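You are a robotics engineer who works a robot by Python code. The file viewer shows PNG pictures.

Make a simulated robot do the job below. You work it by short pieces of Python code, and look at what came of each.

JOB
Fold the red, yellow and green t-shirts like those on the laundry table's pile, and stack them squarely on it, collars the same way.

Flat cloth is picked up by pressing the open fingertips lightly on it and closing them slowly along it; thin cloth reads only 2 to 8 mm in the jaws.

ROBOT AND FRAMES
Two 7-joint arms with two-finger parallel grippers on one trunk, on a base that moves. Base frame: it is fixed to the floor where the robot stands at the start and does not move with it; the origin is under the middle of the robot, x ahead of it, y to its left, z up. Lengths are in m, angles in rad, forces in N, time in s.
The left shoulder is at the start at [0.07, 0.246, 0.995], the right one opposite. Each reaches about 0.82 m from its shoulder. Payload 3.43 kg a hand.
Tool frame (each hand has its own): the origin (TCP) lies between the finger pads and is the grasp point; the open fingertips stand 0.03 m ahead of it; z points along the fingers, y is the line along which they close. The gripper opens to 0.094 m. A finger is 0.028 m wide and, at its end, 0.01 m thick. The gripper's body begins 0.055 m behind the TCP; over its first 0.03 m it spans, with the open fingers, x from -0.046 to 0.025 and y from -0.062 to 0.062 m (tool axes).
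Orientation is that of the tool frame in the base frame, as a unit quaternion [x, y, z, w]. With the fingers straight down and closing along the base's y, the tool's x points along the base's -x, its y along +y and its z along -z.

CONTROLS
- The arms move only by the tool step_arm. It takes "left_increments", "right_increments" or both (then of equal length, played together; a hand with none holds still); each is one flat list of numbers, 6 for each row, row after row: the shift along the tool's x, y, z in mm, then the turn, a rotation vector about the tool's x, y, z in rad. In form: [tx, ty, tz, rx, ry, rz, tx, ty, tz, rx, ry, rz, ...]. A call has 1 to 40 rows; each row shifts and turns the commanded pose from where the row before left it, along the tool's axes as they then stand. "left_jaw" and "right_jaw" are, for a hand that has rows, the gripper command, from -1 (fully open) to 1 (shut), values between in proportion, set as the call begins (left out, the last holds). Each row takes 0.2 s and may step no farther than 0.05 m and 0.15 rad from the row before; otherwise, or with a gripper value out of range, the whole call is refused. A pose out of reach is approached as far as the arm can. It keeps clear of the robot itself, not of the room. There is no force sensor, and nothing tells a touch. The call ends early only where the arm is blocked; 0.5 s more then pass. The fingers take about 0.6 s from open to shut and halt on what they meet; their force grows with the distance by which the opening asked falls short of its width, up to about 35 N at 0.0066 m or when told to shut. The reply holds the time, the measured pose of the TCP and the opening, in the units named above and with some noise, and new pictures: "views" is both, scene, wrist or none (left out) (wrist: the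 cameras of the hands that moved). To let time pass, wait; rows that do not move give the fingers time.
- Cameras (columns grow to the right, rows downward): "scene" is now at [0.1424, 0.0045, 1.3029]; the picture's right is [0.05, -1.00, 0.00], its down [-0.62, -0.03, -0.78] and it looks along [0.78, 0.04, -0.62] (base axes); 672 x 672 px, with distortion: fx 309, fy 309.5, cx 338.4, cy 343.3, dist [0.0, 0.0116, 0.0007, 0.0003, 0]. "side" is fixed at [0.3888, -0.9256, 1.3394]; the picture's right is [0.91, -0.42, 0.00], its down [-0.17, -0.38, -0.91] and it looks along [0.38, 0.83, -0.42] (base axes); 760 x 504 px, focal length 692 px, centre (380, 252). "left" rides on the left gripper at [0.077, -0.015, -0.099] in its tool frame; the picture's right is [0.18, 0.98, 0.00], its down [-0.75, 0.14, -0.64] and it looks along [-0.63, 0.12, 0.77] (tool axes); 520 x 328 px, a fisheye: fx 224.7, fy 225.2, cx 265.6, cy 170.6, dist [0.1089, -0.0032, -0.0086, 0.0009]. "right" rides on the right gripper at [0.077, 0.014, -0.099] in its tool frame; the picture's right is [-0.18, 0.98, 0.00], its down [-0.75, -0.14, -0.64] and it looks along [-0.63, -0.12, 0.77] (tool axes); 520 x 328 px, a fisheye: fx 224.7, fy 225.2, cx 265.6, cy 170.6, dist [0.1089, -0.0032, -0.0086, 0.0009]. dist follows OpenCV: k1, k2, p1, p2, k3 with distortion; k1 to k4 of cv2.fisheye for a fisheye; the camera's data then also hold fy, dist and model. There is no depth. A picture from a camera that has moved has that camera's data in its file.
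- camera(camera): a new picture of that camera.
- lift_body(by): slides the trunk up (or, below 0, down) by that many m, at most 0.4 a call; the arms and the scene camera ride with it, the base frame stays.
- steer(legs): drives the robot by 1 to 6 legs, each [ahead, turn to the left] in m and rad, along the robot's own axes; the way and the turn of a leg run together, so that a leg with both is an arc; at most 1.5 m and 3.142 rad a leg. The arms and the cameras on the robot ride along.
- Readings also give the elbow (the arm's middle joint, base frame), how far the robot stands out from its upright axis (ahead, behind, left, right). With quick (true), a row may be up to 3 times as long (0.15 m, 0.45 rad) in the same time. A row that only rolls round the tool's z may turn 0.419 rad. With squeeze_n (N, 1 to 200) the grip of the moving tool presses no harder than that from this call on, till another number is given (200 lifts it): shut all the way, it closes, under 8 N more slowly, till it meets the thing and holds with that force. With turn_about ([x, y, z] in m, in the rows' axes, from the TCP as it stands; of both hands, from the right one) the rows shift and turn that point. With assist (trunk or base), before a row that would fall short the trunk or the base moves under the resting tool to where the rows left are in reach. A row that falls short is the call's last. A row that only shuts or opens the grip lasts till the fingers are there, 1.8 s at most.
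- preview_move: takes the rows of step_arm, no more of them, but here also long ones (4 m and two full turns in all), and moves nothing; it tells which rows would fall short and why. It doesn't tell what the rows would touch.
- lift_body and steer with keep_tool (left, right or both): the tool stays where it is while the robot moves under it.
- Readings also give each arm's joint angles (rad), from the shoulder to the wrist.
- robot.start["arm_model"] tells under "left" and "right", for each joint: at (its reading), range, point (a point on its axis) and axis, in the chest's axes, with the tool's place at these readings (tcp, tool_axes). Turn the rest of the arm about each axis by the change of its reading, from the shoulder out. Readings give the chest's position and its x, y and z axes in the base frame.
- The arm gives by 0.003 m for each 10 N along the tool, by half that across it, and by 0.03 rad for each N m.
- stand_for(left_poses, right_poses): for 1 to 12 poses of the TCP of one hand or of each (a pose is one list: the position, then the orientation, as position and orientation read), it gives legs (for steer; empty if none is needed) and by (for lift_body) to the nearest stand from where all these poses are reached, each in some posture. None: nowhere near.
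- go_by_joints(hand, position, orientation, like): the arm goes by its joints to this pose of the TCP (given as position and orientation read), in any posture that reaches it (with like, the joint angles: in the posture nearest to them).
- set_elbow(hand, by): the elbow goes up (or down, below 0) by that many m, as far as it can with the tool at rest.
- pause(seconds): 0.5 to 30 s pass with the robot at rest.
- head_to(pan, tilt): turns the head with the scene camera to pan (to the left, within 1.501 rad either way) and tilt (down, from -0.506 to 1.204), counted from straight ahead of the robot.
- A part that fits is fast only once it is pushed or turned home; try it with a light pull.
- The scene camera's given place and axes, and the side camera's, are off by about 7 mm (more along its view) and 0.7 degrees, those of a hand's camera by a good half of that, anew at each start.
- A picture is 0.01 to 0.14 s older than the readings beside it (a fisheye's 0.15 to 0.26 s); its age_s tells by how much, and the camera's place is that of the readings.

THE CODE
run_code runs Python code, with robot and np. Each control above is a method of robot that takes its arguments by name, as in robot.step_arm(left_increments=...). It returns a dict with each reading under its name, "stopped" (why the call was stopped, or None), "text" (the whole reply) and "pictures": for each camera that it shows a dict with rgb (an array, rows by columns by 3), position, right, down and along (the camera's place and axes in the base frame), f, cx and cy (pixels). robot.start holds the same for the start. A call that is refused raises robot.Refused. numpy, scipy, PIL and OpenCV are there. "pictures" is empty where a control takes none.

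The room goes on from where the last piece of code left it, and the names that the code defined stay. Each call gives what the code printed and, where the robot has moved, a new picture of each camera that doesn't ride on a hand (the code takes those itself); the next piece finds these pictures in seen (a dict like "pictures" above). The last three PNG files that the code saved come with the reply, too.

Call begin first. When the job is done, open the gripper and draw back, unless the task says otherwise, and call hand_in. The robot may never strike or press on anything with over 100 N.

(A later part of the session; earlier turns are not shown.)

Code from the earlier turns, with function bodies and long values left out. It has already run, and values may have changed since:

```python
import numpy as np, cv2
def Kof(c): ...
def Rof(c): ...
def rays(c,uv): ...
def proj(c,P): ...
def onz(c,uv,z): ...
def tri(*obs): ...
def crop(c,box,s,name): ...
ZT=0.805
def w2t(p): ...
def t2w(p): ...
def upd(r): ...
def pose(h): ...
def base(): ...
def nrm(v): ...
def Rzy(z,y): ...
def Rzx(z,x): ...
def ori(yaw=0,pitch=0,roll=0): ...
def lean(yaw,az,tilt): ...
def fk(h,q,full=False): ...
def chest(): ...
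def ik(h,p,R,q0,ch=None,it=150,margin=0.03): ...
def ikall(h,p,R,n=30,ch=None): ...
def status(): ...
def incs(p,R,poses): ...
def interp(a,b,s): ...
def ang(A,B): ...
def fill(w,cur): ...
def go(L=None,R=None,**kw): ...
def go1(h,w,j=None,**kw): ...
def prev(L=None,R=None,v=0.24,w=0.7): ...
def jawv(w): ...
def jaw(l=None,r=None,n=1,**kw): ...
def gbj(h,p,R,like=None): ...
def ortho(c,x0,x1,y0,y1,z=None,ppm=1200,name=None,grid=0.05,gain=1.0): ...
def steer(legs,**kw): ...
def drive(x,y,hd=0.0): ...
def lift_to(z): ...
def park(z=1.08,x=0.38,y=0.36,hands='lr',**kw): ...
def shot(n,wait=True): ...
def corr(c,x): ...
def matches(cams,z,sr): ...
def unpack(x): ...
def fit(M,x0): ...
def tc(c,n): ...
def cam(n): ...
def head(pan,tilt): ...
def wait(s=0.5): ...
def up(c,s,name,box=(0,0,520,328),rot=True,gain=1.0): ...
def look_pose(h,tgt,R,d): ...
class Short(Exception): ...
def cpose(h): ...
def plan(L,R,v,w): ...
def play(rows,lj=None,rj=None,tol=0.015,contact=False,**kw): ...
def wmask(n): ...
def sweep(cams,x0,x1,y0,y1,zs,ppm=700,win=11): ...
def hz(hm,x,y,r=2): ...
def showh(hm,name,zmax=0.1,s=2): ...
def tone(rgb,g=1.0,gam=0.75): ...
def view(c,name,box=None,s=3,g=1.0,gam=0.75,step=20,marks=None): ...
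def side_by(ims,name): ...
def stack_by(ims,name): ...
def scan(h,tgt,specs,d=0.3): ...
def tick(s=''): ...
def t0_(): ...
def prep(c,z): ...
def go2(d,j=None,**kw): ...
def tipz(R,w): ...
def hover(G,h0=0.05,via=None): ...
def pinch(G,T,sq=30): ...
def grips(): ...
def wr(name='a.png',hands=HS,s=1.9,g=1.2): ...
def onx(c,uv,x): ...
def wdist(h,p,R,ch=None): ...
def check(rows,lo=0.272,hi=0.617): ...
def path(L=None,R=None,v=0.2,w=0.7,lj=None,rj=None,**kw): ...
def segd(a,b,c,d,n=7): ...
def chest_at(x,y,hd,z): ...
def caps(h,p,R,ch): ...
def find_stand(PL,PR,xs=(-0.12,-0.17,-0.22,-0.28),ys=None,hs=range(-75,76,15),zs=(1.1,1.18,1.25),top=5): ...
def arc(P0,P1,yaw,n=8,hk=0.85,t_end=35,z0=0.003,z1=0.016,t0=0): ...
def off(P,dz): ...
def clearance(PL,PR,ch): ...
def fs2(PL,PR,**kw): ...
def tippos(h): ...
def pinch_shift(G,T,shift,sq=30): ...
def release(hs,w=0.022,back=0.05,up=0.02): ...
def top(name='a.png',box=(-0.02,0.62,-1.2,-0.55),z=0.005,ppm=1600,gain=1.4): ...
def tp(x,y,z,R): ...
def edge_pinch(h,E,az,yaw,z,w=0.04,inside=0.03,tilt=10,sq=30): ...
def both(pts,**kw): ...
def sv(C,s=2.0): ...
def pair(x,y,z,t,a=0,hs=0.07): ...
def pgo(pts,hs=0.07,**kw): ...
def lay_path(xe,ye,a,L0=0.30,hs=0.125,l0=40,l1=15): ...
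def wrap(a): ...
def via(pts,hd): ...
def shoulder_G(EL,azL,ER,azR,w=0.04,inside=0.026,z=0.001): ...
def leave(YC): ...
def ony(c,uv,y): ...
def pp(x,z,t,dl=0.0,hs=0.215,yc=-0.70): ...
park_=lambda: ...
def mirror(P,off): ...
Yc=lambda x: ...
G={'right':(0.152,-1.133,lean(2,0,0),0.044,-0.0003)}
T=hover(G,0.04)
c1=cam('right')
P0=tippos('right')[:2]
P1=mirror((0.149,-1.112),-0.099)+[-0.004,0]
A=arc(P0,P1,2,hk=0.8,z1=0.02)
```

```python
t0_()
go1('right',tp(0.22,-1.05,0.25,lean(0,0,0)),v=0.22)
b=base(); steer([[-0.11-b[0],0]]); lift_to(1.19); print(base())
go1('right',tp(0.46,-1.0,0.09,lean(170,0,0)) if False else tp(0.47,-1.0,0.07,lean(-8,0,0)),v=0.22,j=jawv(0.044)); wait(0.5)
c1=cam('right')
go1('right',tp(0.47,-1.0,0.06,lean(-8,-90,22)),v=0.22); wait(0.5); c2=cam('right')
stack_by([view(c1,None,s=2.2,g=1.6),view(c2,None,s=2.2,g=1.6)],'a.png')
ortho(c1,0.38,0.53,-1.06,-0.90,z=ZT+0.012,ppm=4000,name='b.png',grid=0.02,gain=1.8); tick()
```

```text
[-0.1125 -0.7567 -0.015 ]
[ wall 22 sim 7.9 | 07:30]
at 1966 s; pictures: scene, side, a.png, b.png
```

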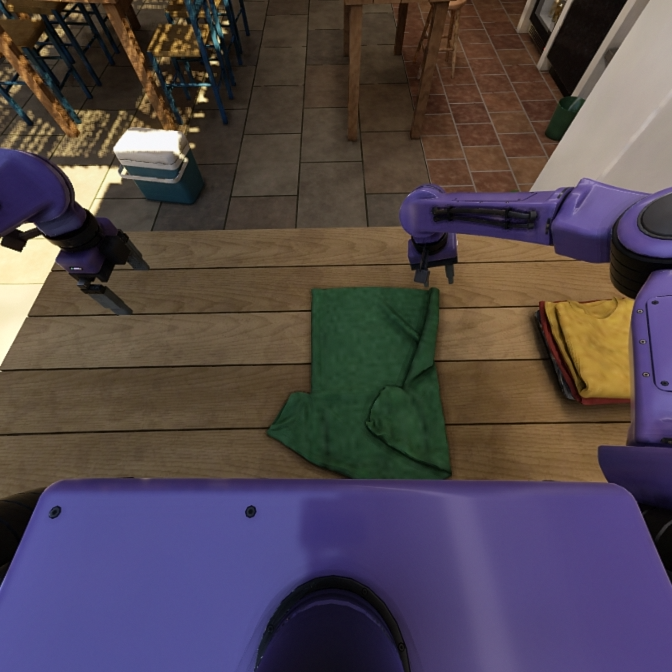

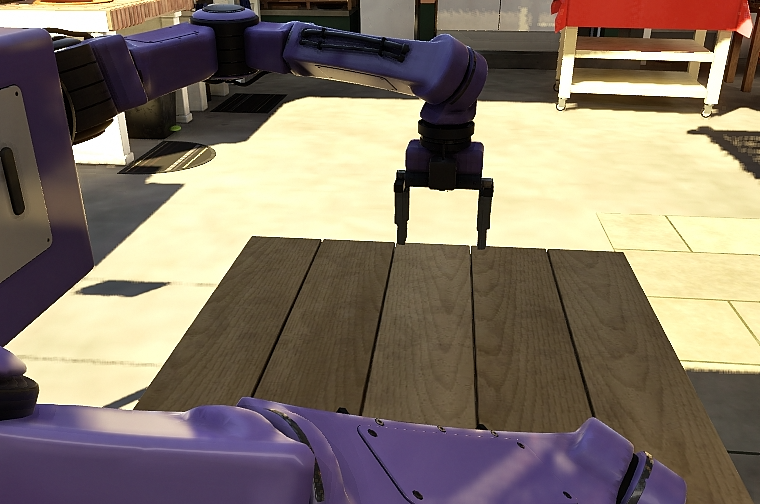

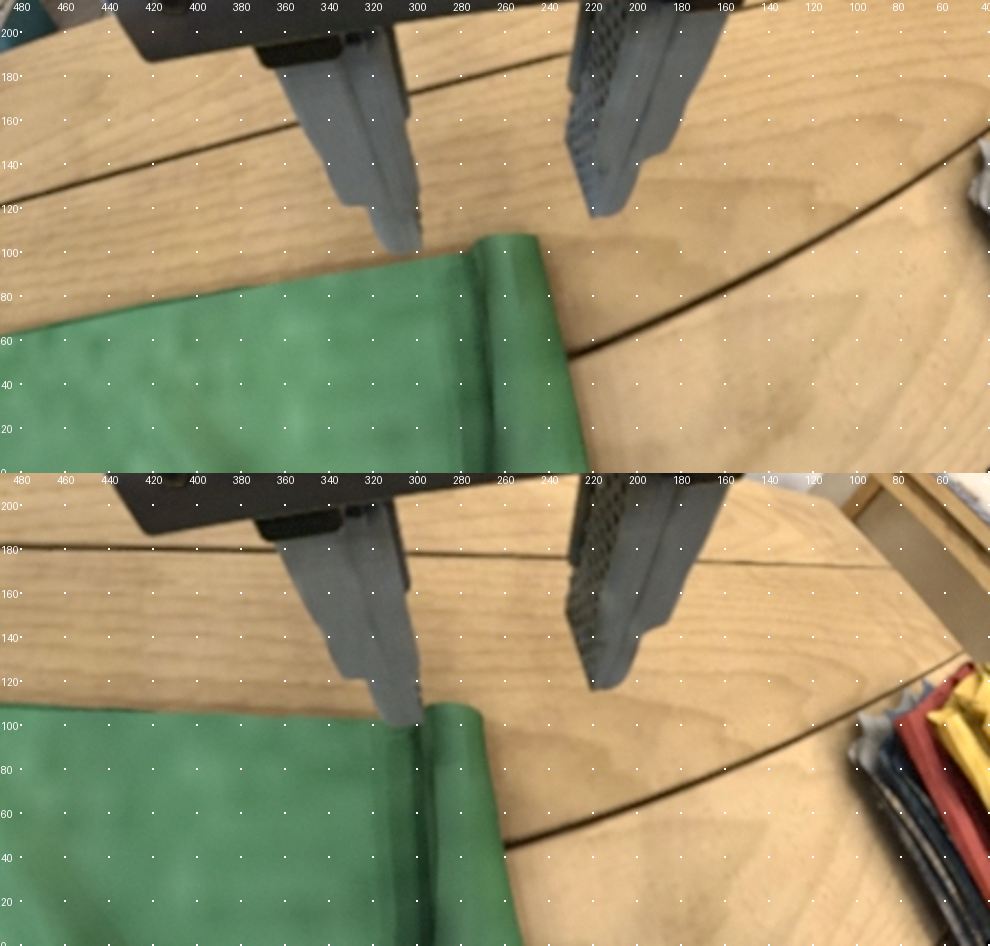

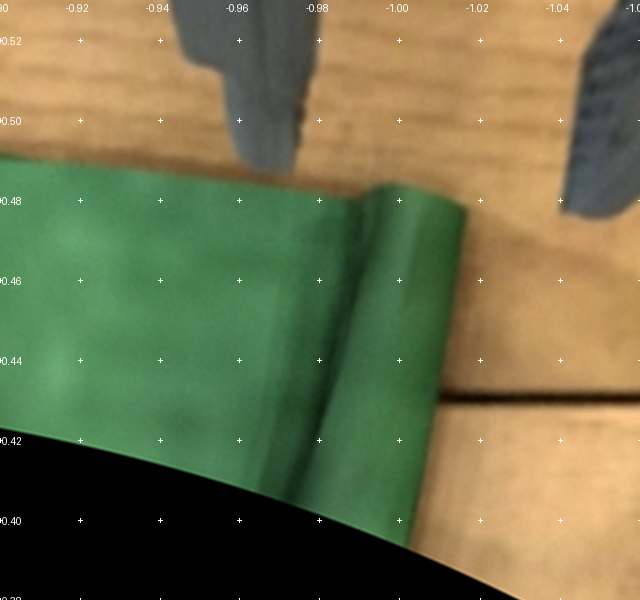

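```python
t0_()
G={'right':(0.465,-1.001,lean(-10,0,0),0.042,0.0065)}
T=hover(G,0.04)
go1('right',(T['right'],G['right'][2]),v=0.08); jaw(r=1,squeeze_n=30); grips(); c1=cam('right')
W=[tp(0.477,-0.996,0.016,lean(-6,0,0)),tp(0.485,-0.98,0.034,lean(-2,-90,5)),tp(0.490,-0.957,0.043,lean(2,-90,14)),tp(0.490,-0.934,0.034,lean(2,-90,23)),tp(0.488,-0.919,0.019,lean(2,-90,30))]
print([round(wdist('right',*p),3) for p in W])
go1('right',W,v=0.07); grips(); c2=cam('right')
stack_by([view(c1,None,s=2.0,g=1.6),view(c2,None,s=2.0,g=1.6)],'b.png')
c=top('a.png',box=(-0.02,0.56,-1.19,-0.57),ppm=1800,gain=1.8); tick()
```

```text
grip {'left': 0.0937, 'right': 0.0033}
[np.float64(0.546), np.float64(0.551), np.float64(0.562), np.float64(0.579), np.float64(0.596)]
grip {'left': 0.0937, 'right': 0.0034}
[ wall 52 sim 7.5 | 07:31]
at 1973 s; pictures: scene, side, b.png, a.png
```

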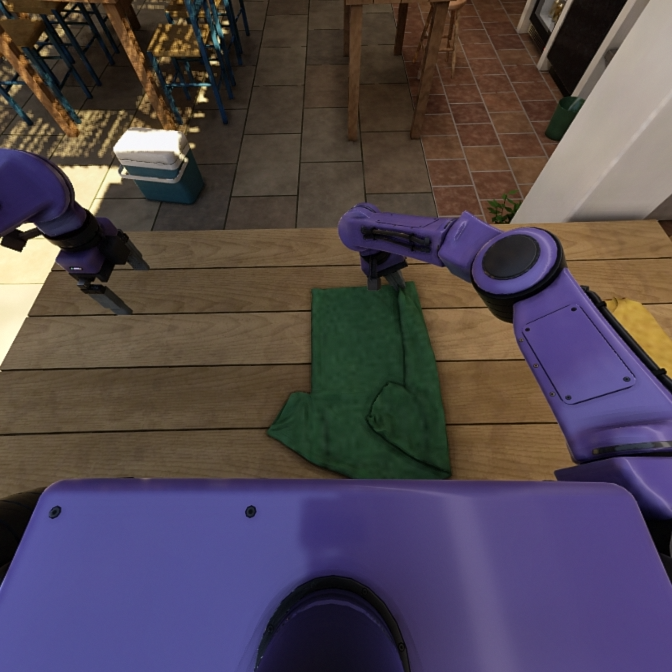

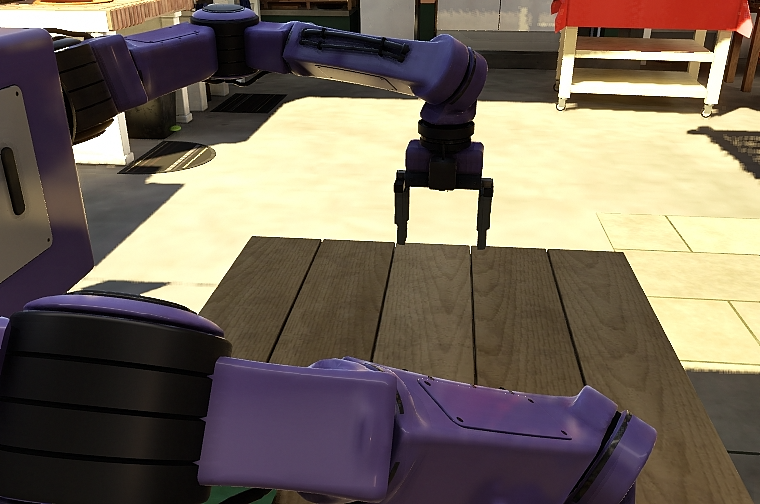

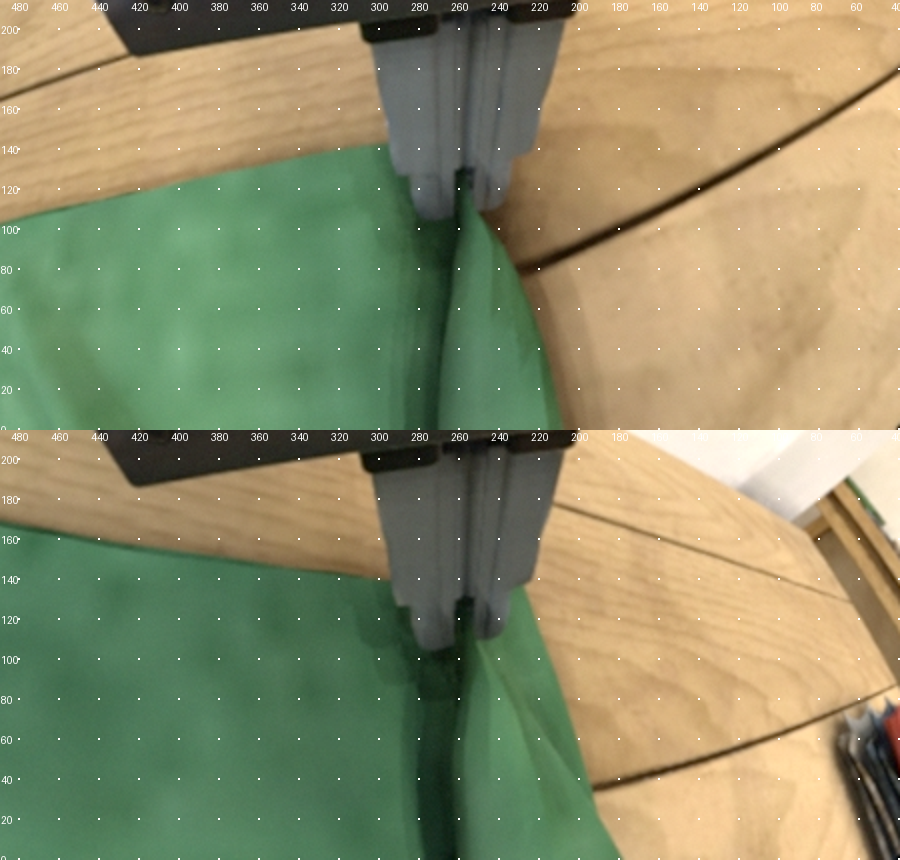

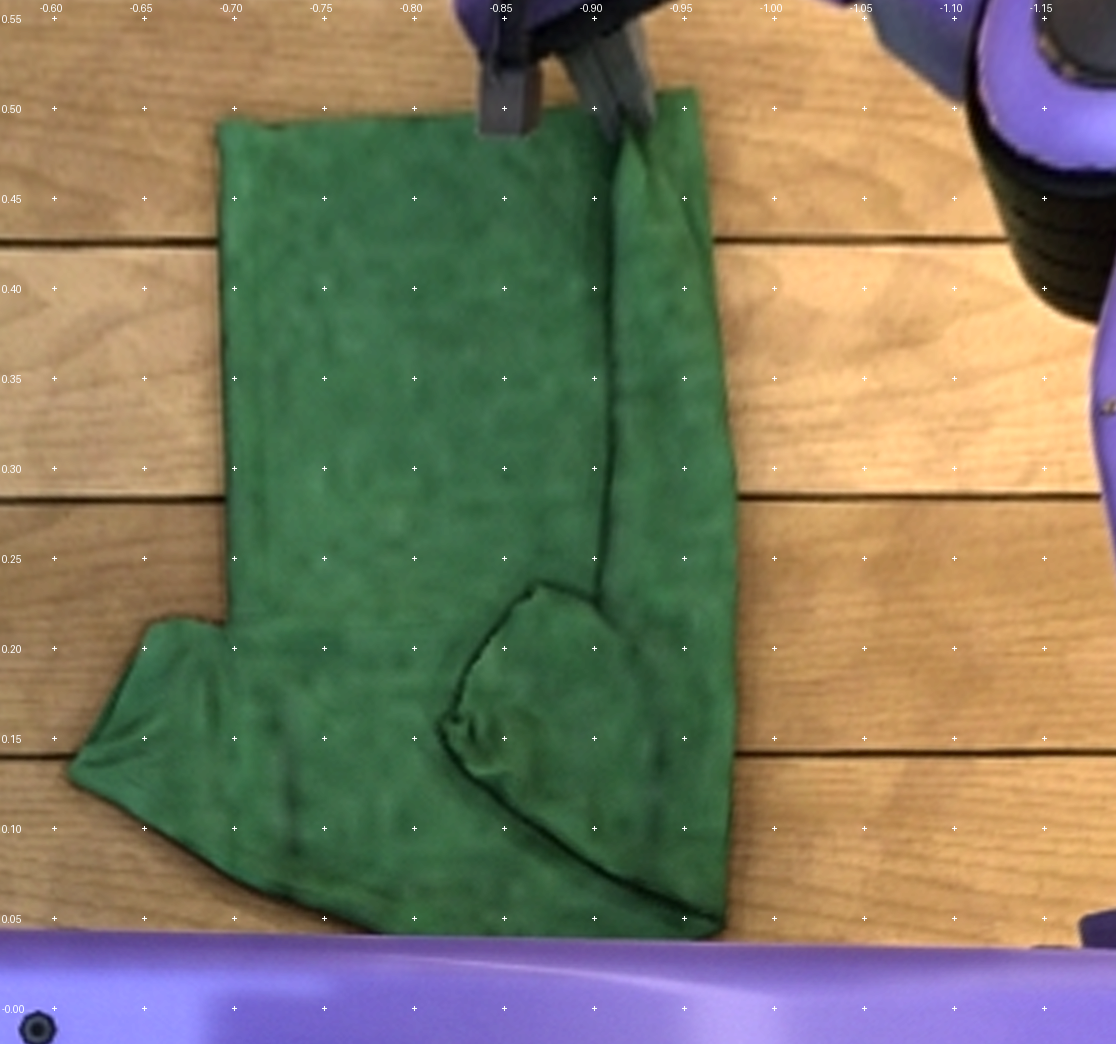

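```python
t0_()
go1('right',tp(0.486,-0.926,0.014,lean(2,-90,30)),v=0.03)
jaw(r=jawv(0.026),n=2)
p,R=pose('right'); go1('right',[(p-0.03*R[:,2]+[0,0,0.012],R),tp(0.45,-0.93,0.12,lean(0,-90,10)),tp(0.33,-1.12,0.27,lean(60,0,0))],v=0.18)
b=base(); steer([[-0.27-b[0],0]]); lift_to(1.26)
via([(-0.25,-0.98)],0)
c=top('a.png',box=(-0.02,0.56,-1.19,-0.57),ppm=1800,gain=1.8); tick()
```

```text
legs [[0.0, -1.481], [0.228, 0.0], [0.0, 1.5]]
base [-0.2514 -0.9794  0.011 ]
[ wall 44 sim 17.4 | 07:32]
at 1991 s; pictures: scene, side, a.png
```

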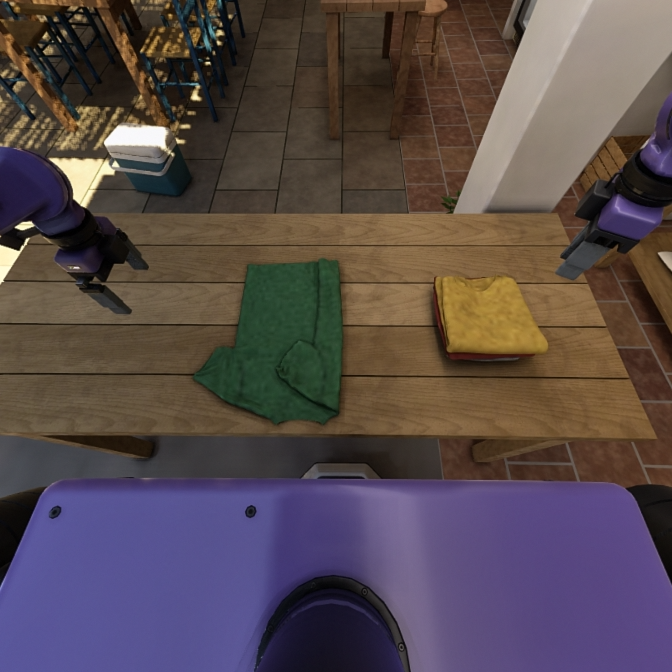

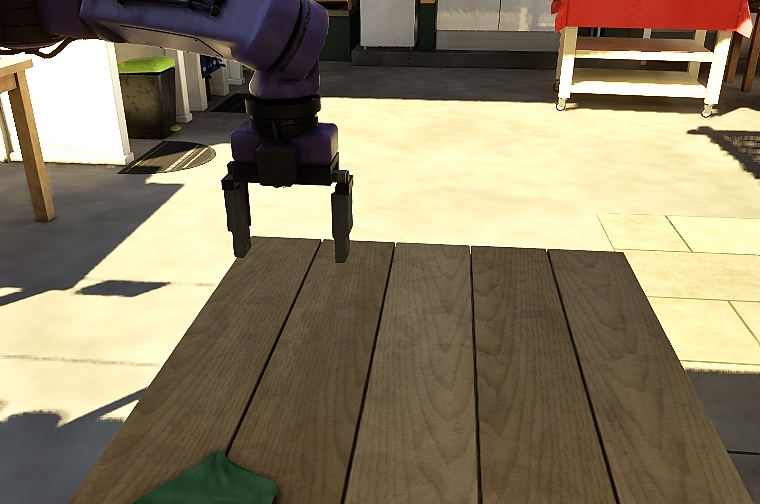

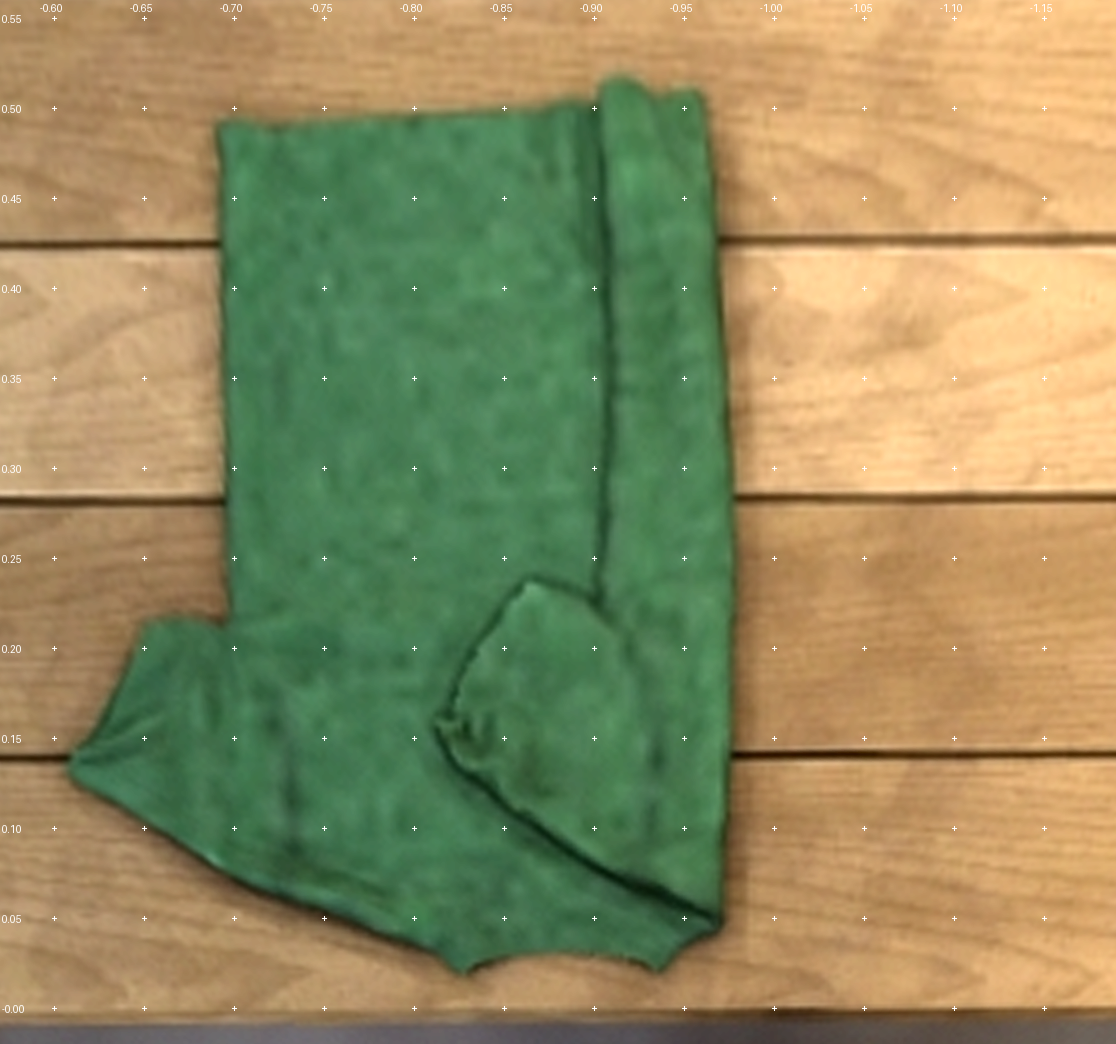

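```python
t0_()
go1('left',tp(0.15,-0.62,0.18,lean(2,0,0)),v=0.24)
G={'left':(0.135,-0.619,lean(2,0,0),0.044,-0.0003)}
T=hover(G,0.04)
c1=cam('left'); view(c1,'a.png',s=2.4,g=1.6)
ortho(c1,0.06,0.24,-0.75,-0.55,z=ZT+0.004,ppm=4000,name='b.png',grid=0.02,gain=1.8); tick()
```

```text
[ wall 9 sim 5.1 | 07:32]
at 1996 s; pictures: scene, side, a.png, b.png
```

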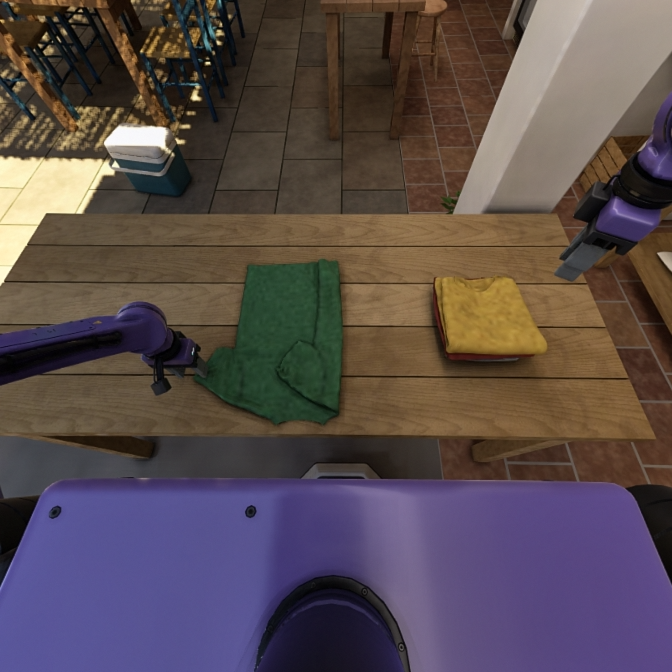

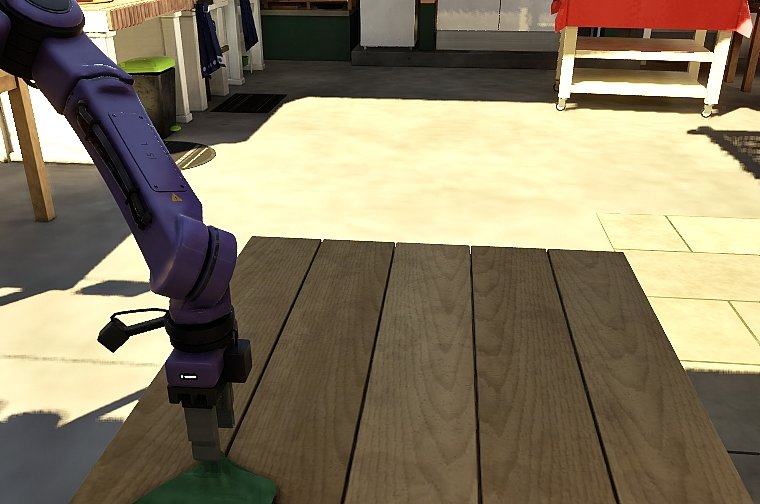

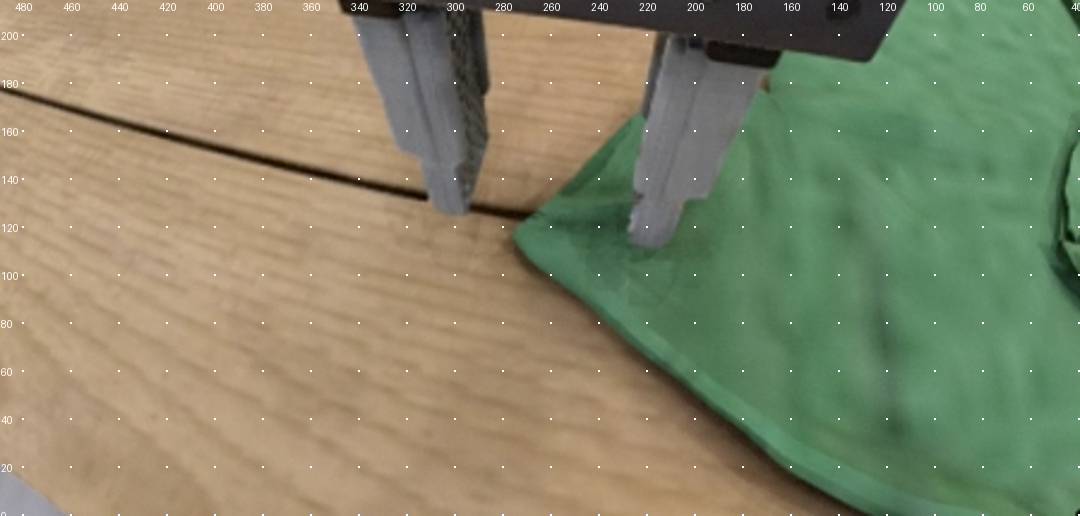

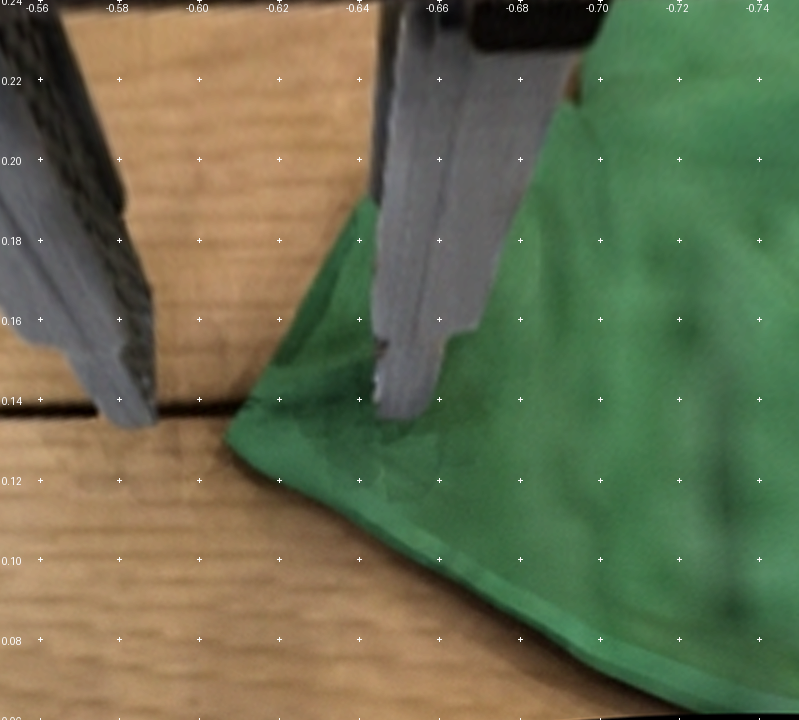

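```python
t0_()
T['left']=T['left']+[0.001,0.001,0]
pinch_shift(G,T,{'left':np.array([0.0005,-0.014])})
P0=tippos('left')[:2]; P1=mirror((0.136,-0.640),0.100)+[-0.006,0]; print(P0,P1)
A=arc(P0,P1,2,hk=0.8,z1=0.028); print([round(wdist('left',*p),3) for p in A])
go1('left',A[1:],v=0.14); grips()
c=top('a.png',box=(-0.02,0.56,-1.19,-0.57),ppm=1800,gain=1.8); c1=cam('left'); view(c1,'b.png',s=2.2,g=1.6); tick()
```

```text
down {'left': array([-0.0007, -0.0022,  0.0025])}
grip {'left': 0.0026, 'right': 0.0264}
[ 0.1381 -0.6343] [ 0.1386 -0.9163]
[np.float64(0.413), np.float64(0.387), np.float64(0.363), np.float64(0.347), np.float64(0.354), np.float64(0.383), np.float64(0.425), np.float64(0.471), np.float64(0.514)]
grip {'left': 0.0026, 'right': 0.0264}
[ wall 62 sim 6.7 | 07:34]
at 2002 s; pictures: scene, side, a.png, b.png
```

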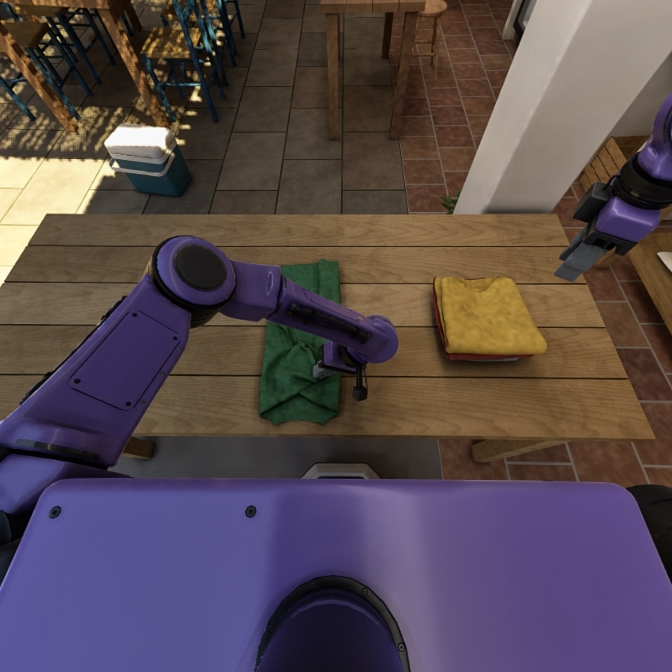

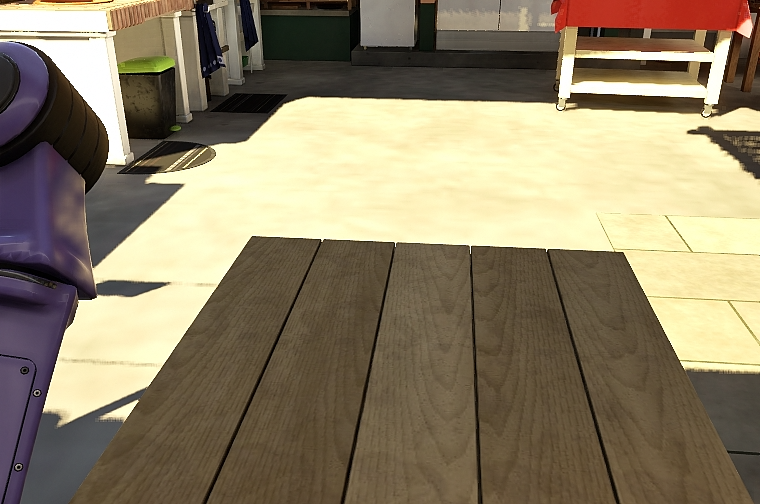

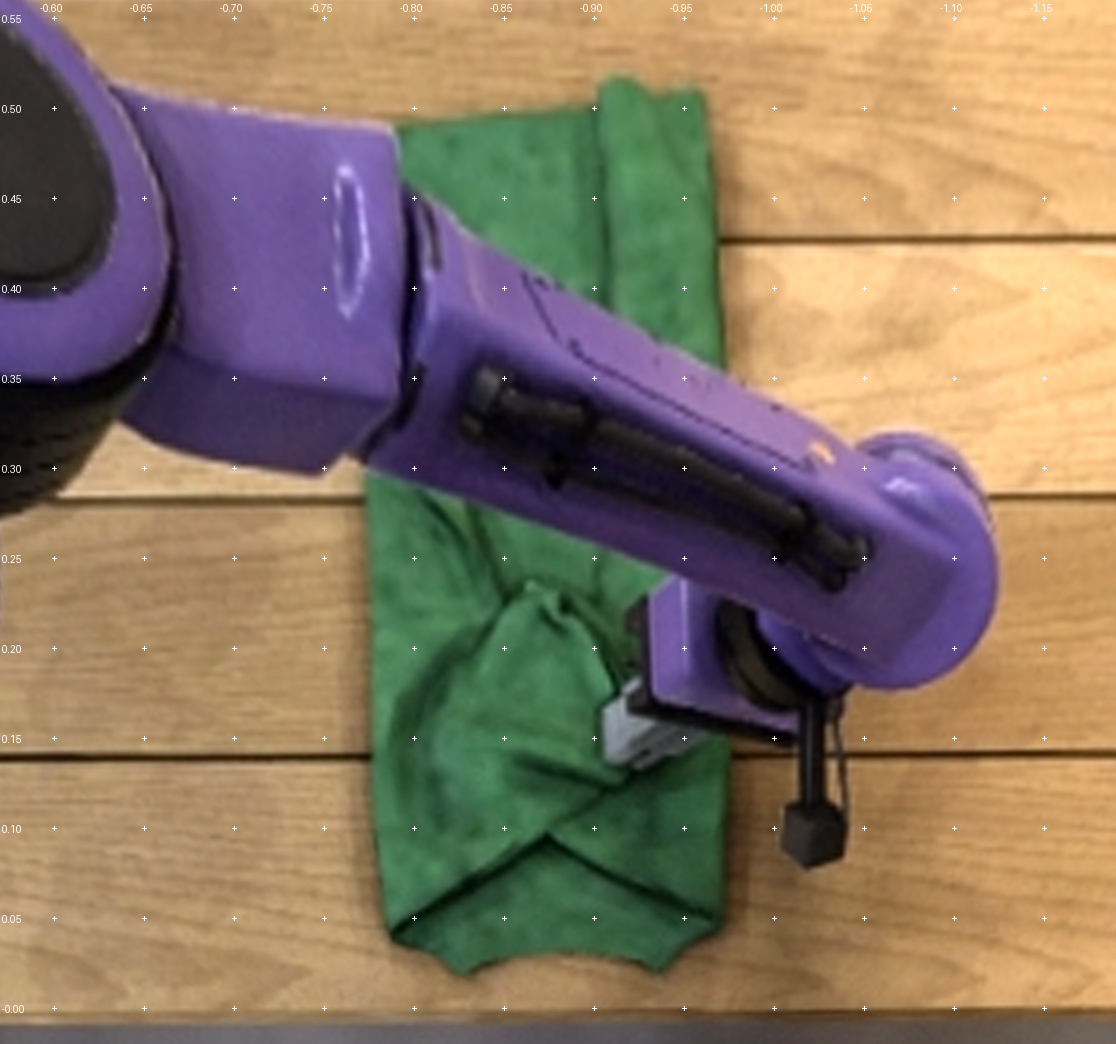

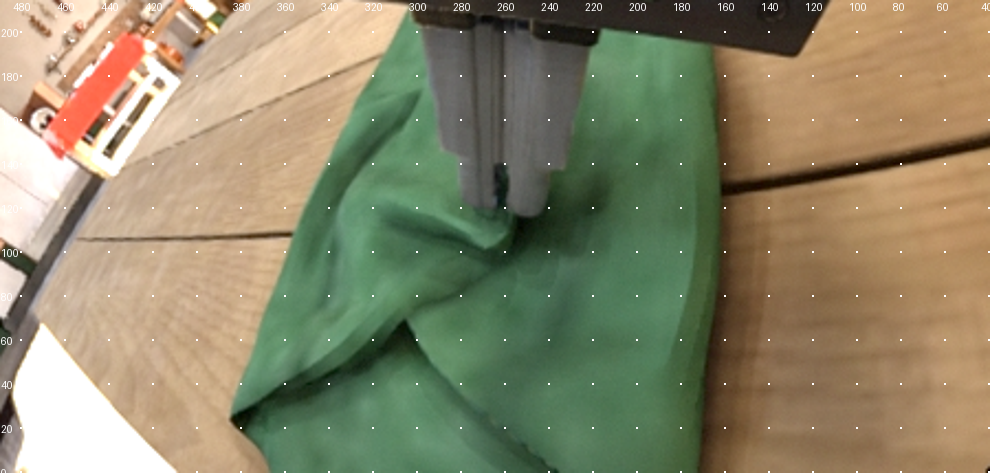

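```python
t0_()
go1('left',tp(0.131,-0.921,0.024,pose('left')[1]),v=0.03)
release(['left'])
go1('left',[tp(0.15,-0.90,0.16,lean(0,90,10)),tp(0.2,-0.58,0.25,lean(0,0,0))],v=0.22)
c=top('a.png',box=(-0.02,0.56,-1.19,-0.57),ppm=1800,gain=1.8); tick()
```

```text
[ wall 31 sim 5.8 | 07:34]
at 2008 s; pictures: scene, side, a.png
```

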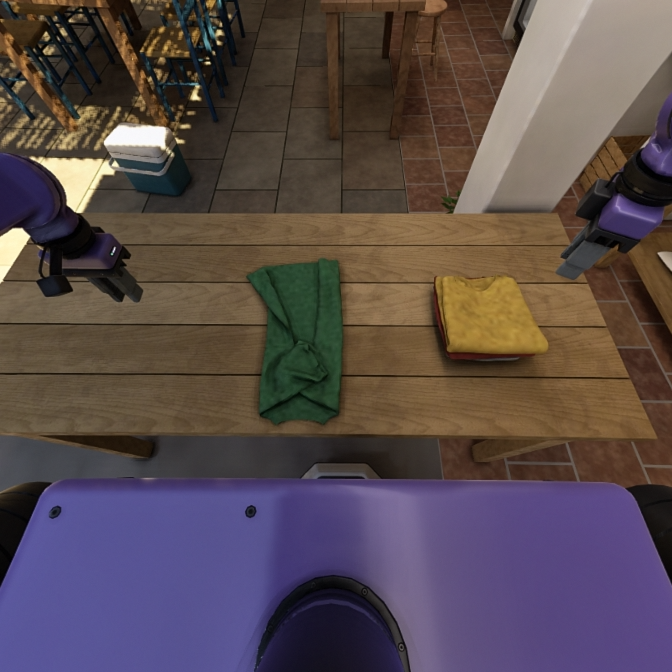

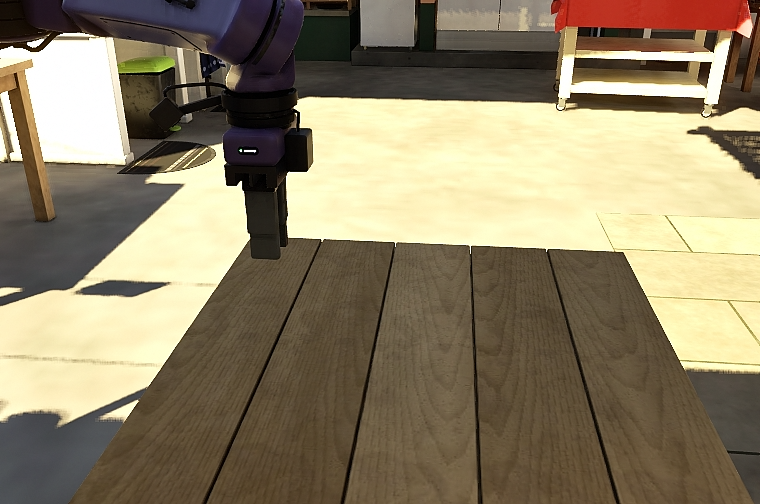

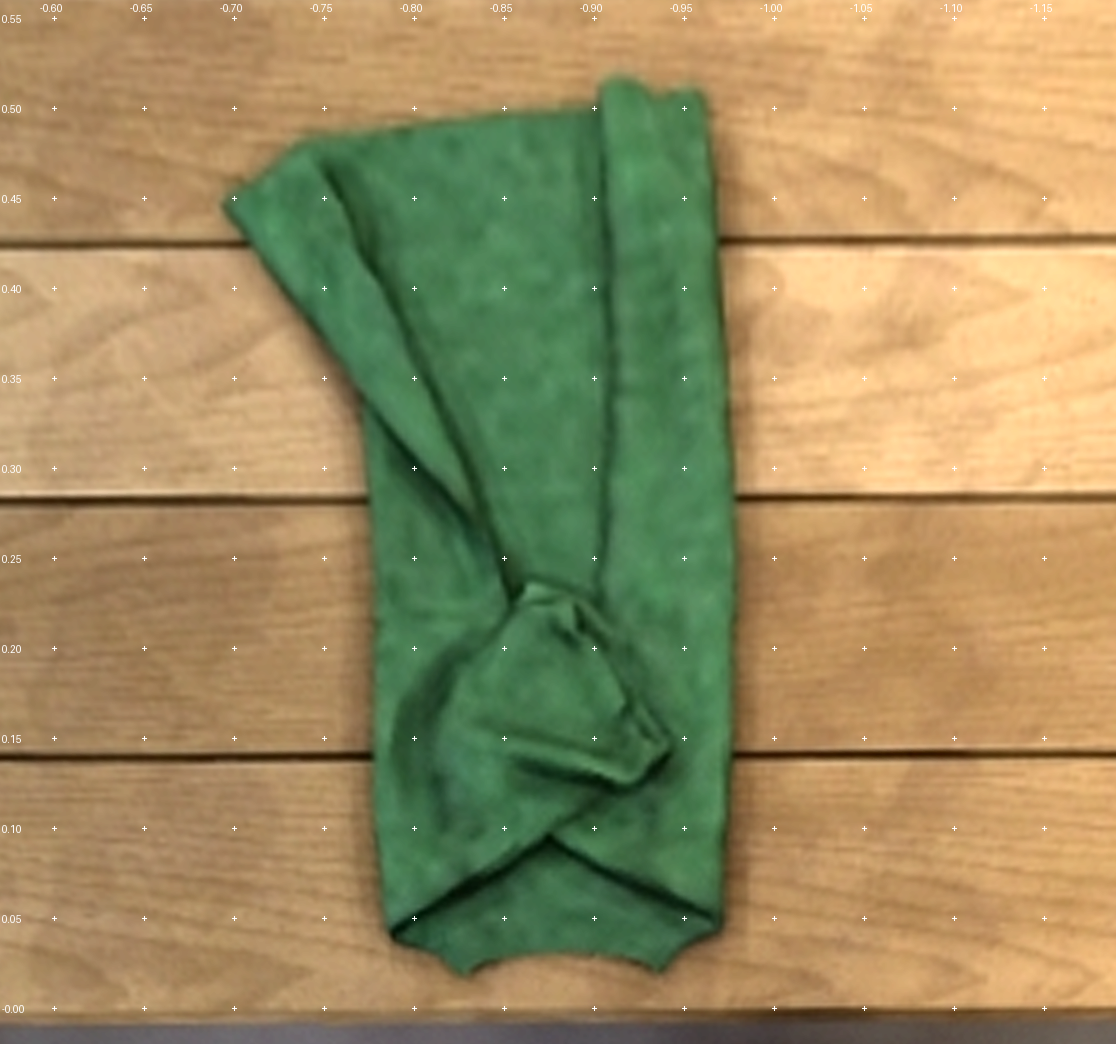

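```python
t0_()
go1('left',tp(0.22,-0.68,0.25,lean(10,0,0)),v=0.22)
b=base(); steer([[-0.115-b[0],0]]); lift_to(1.19); print(base())
G={'left':(0.437,-0.710,lean(32,0,0),0.044,-0.0003)}
T=hover(G,0.04,via=0.96)
c1=cam('left'); view(c1,'a.png',s=2.4,g=1.6)
ortho(c1,0.36,0.52,-0.82,-0.65,z=ZT+0.005,ppm=4000,name='b.png',grid=0.02,gain=1.8); status(); tick()
```

```text
[-0.1133 -0.9798  0.006 ]
L [ 0.4376 -0.7097  0.8599] z [-0.   -0.01 -1.  ] y [-0.53  0.85 -0.  ] grip 0.0435 q [ 1.64  0.75  1.05  1.45 -1.08 -1.31  1.57] elb [ 0.18 -0.55  1.2 ]
R [ 0.3344 -1.3308  1.1003] z [ 0. -0. -1.] y [-0.88  0.47 -0.  ] grip 0.0264 q [ 2.19  1.32  1.17  1.94 -0.65 -2.1   0.25] elb [ 0.05 -1.5   1.24]
base [-0.1133 -0.9798  0.006 ] chest z 1.1935 t 2015.6
[ wall 13 sim 7.4 | 07:35]
at 2016 s; pictures: scene, side, a.png, b.png
```

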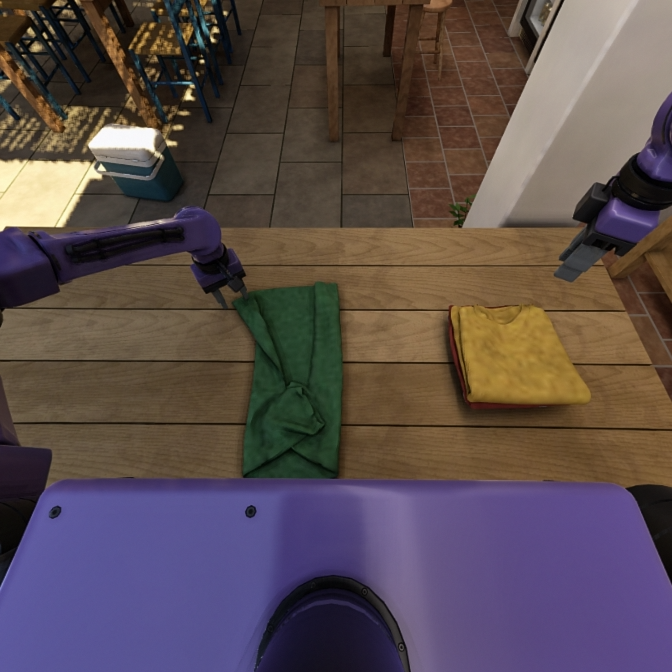

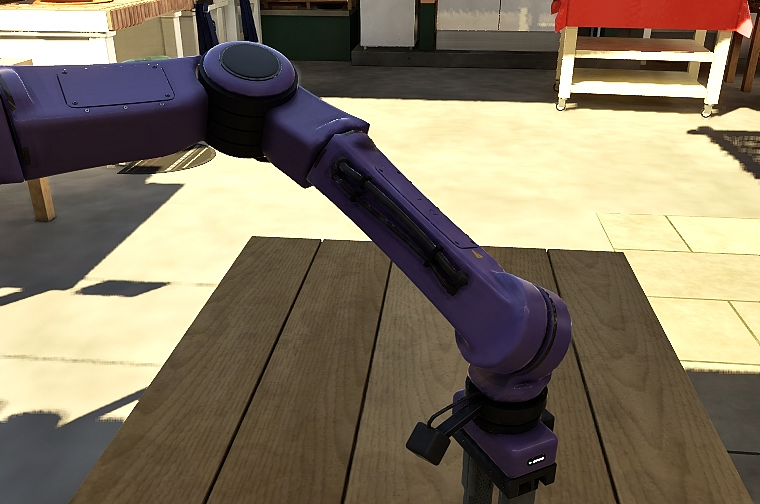

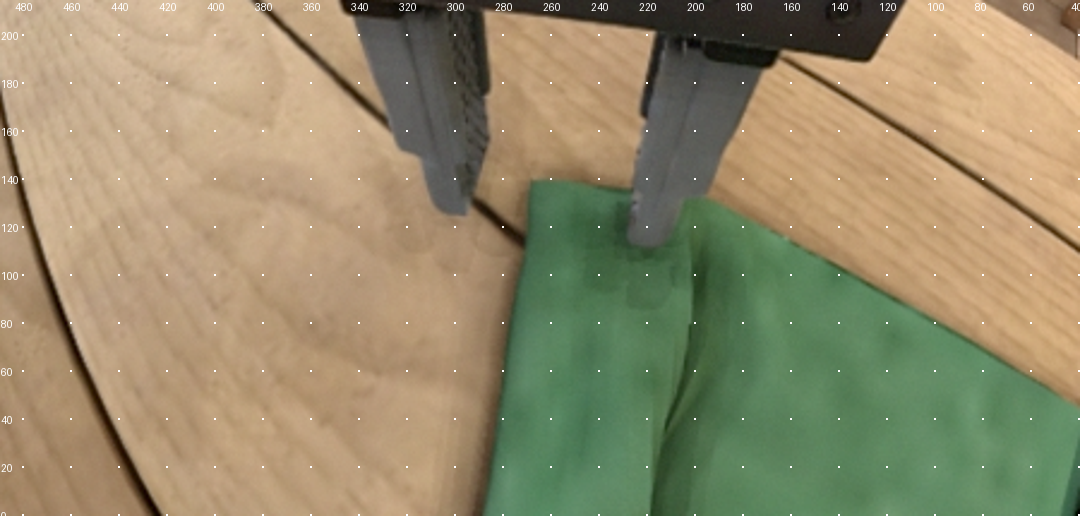

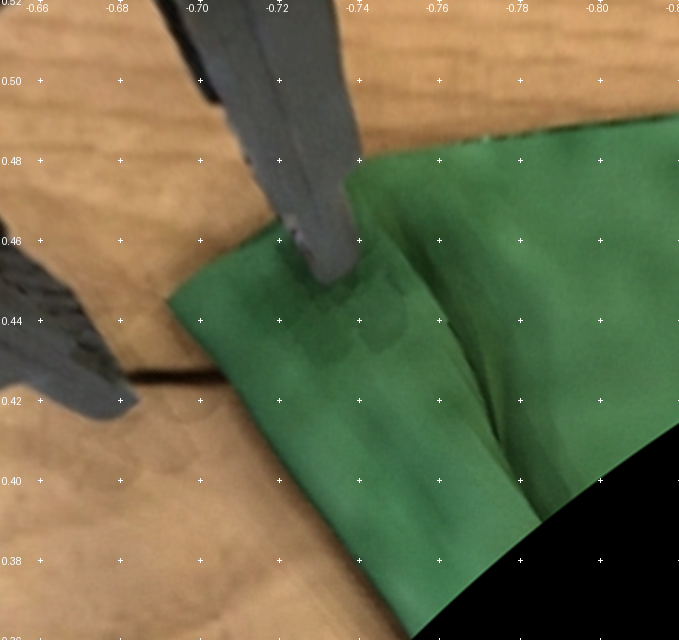

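```python
t0_()
T['left']=T['left']+[-0.002,0.002,0.0005]
pinch_shift(G,T,{'left':np.array([0.0064,-0.0102])}); print(tippos('left')); c1=cam('left')
W=[tp(0.456,-0.728,0.013,lean(22,0,0)),tp(0.467,-0.744,0.030,lean(12,90,3)),tp(0.476,-0.768,0.044,lean(4,90,13)),tp(0.479,-0.795,0.038,lean(2,90,23)),tp(0.478,-0.815,0.019,lean(2,90,30))]
print([round(wdist('left',*p),3) for p in W])
go1('left',W,v=0.07); grips(); c2=cam('left')
stack_by([view(c1,None,s=2.0,g=1.6),view(c2,None,s=2.0,g=1.6)],'b.png')
c=top('a.png',box=(-0.02,0.56,-1.19,-0.57),ppm=1800,gain=1.8); tick()
```

```text
down {'left': array([-0.0019, -0.0019,  0.0014])}
grip {'left': 0.004, 'right': 0.0264}
[ 0.439  -0.7187  0.8018]
[np.float64(0.528), np.float64(0.535), np.float64(0.548), np.float64(0.569), np.float64(0.59)]
grip {'left': 0.0037, 'right': 0.0264}
[ wall 82 sim 5.6 | 07:36]
at 2021 s; pictures: scene, side, b.png, a.png
```

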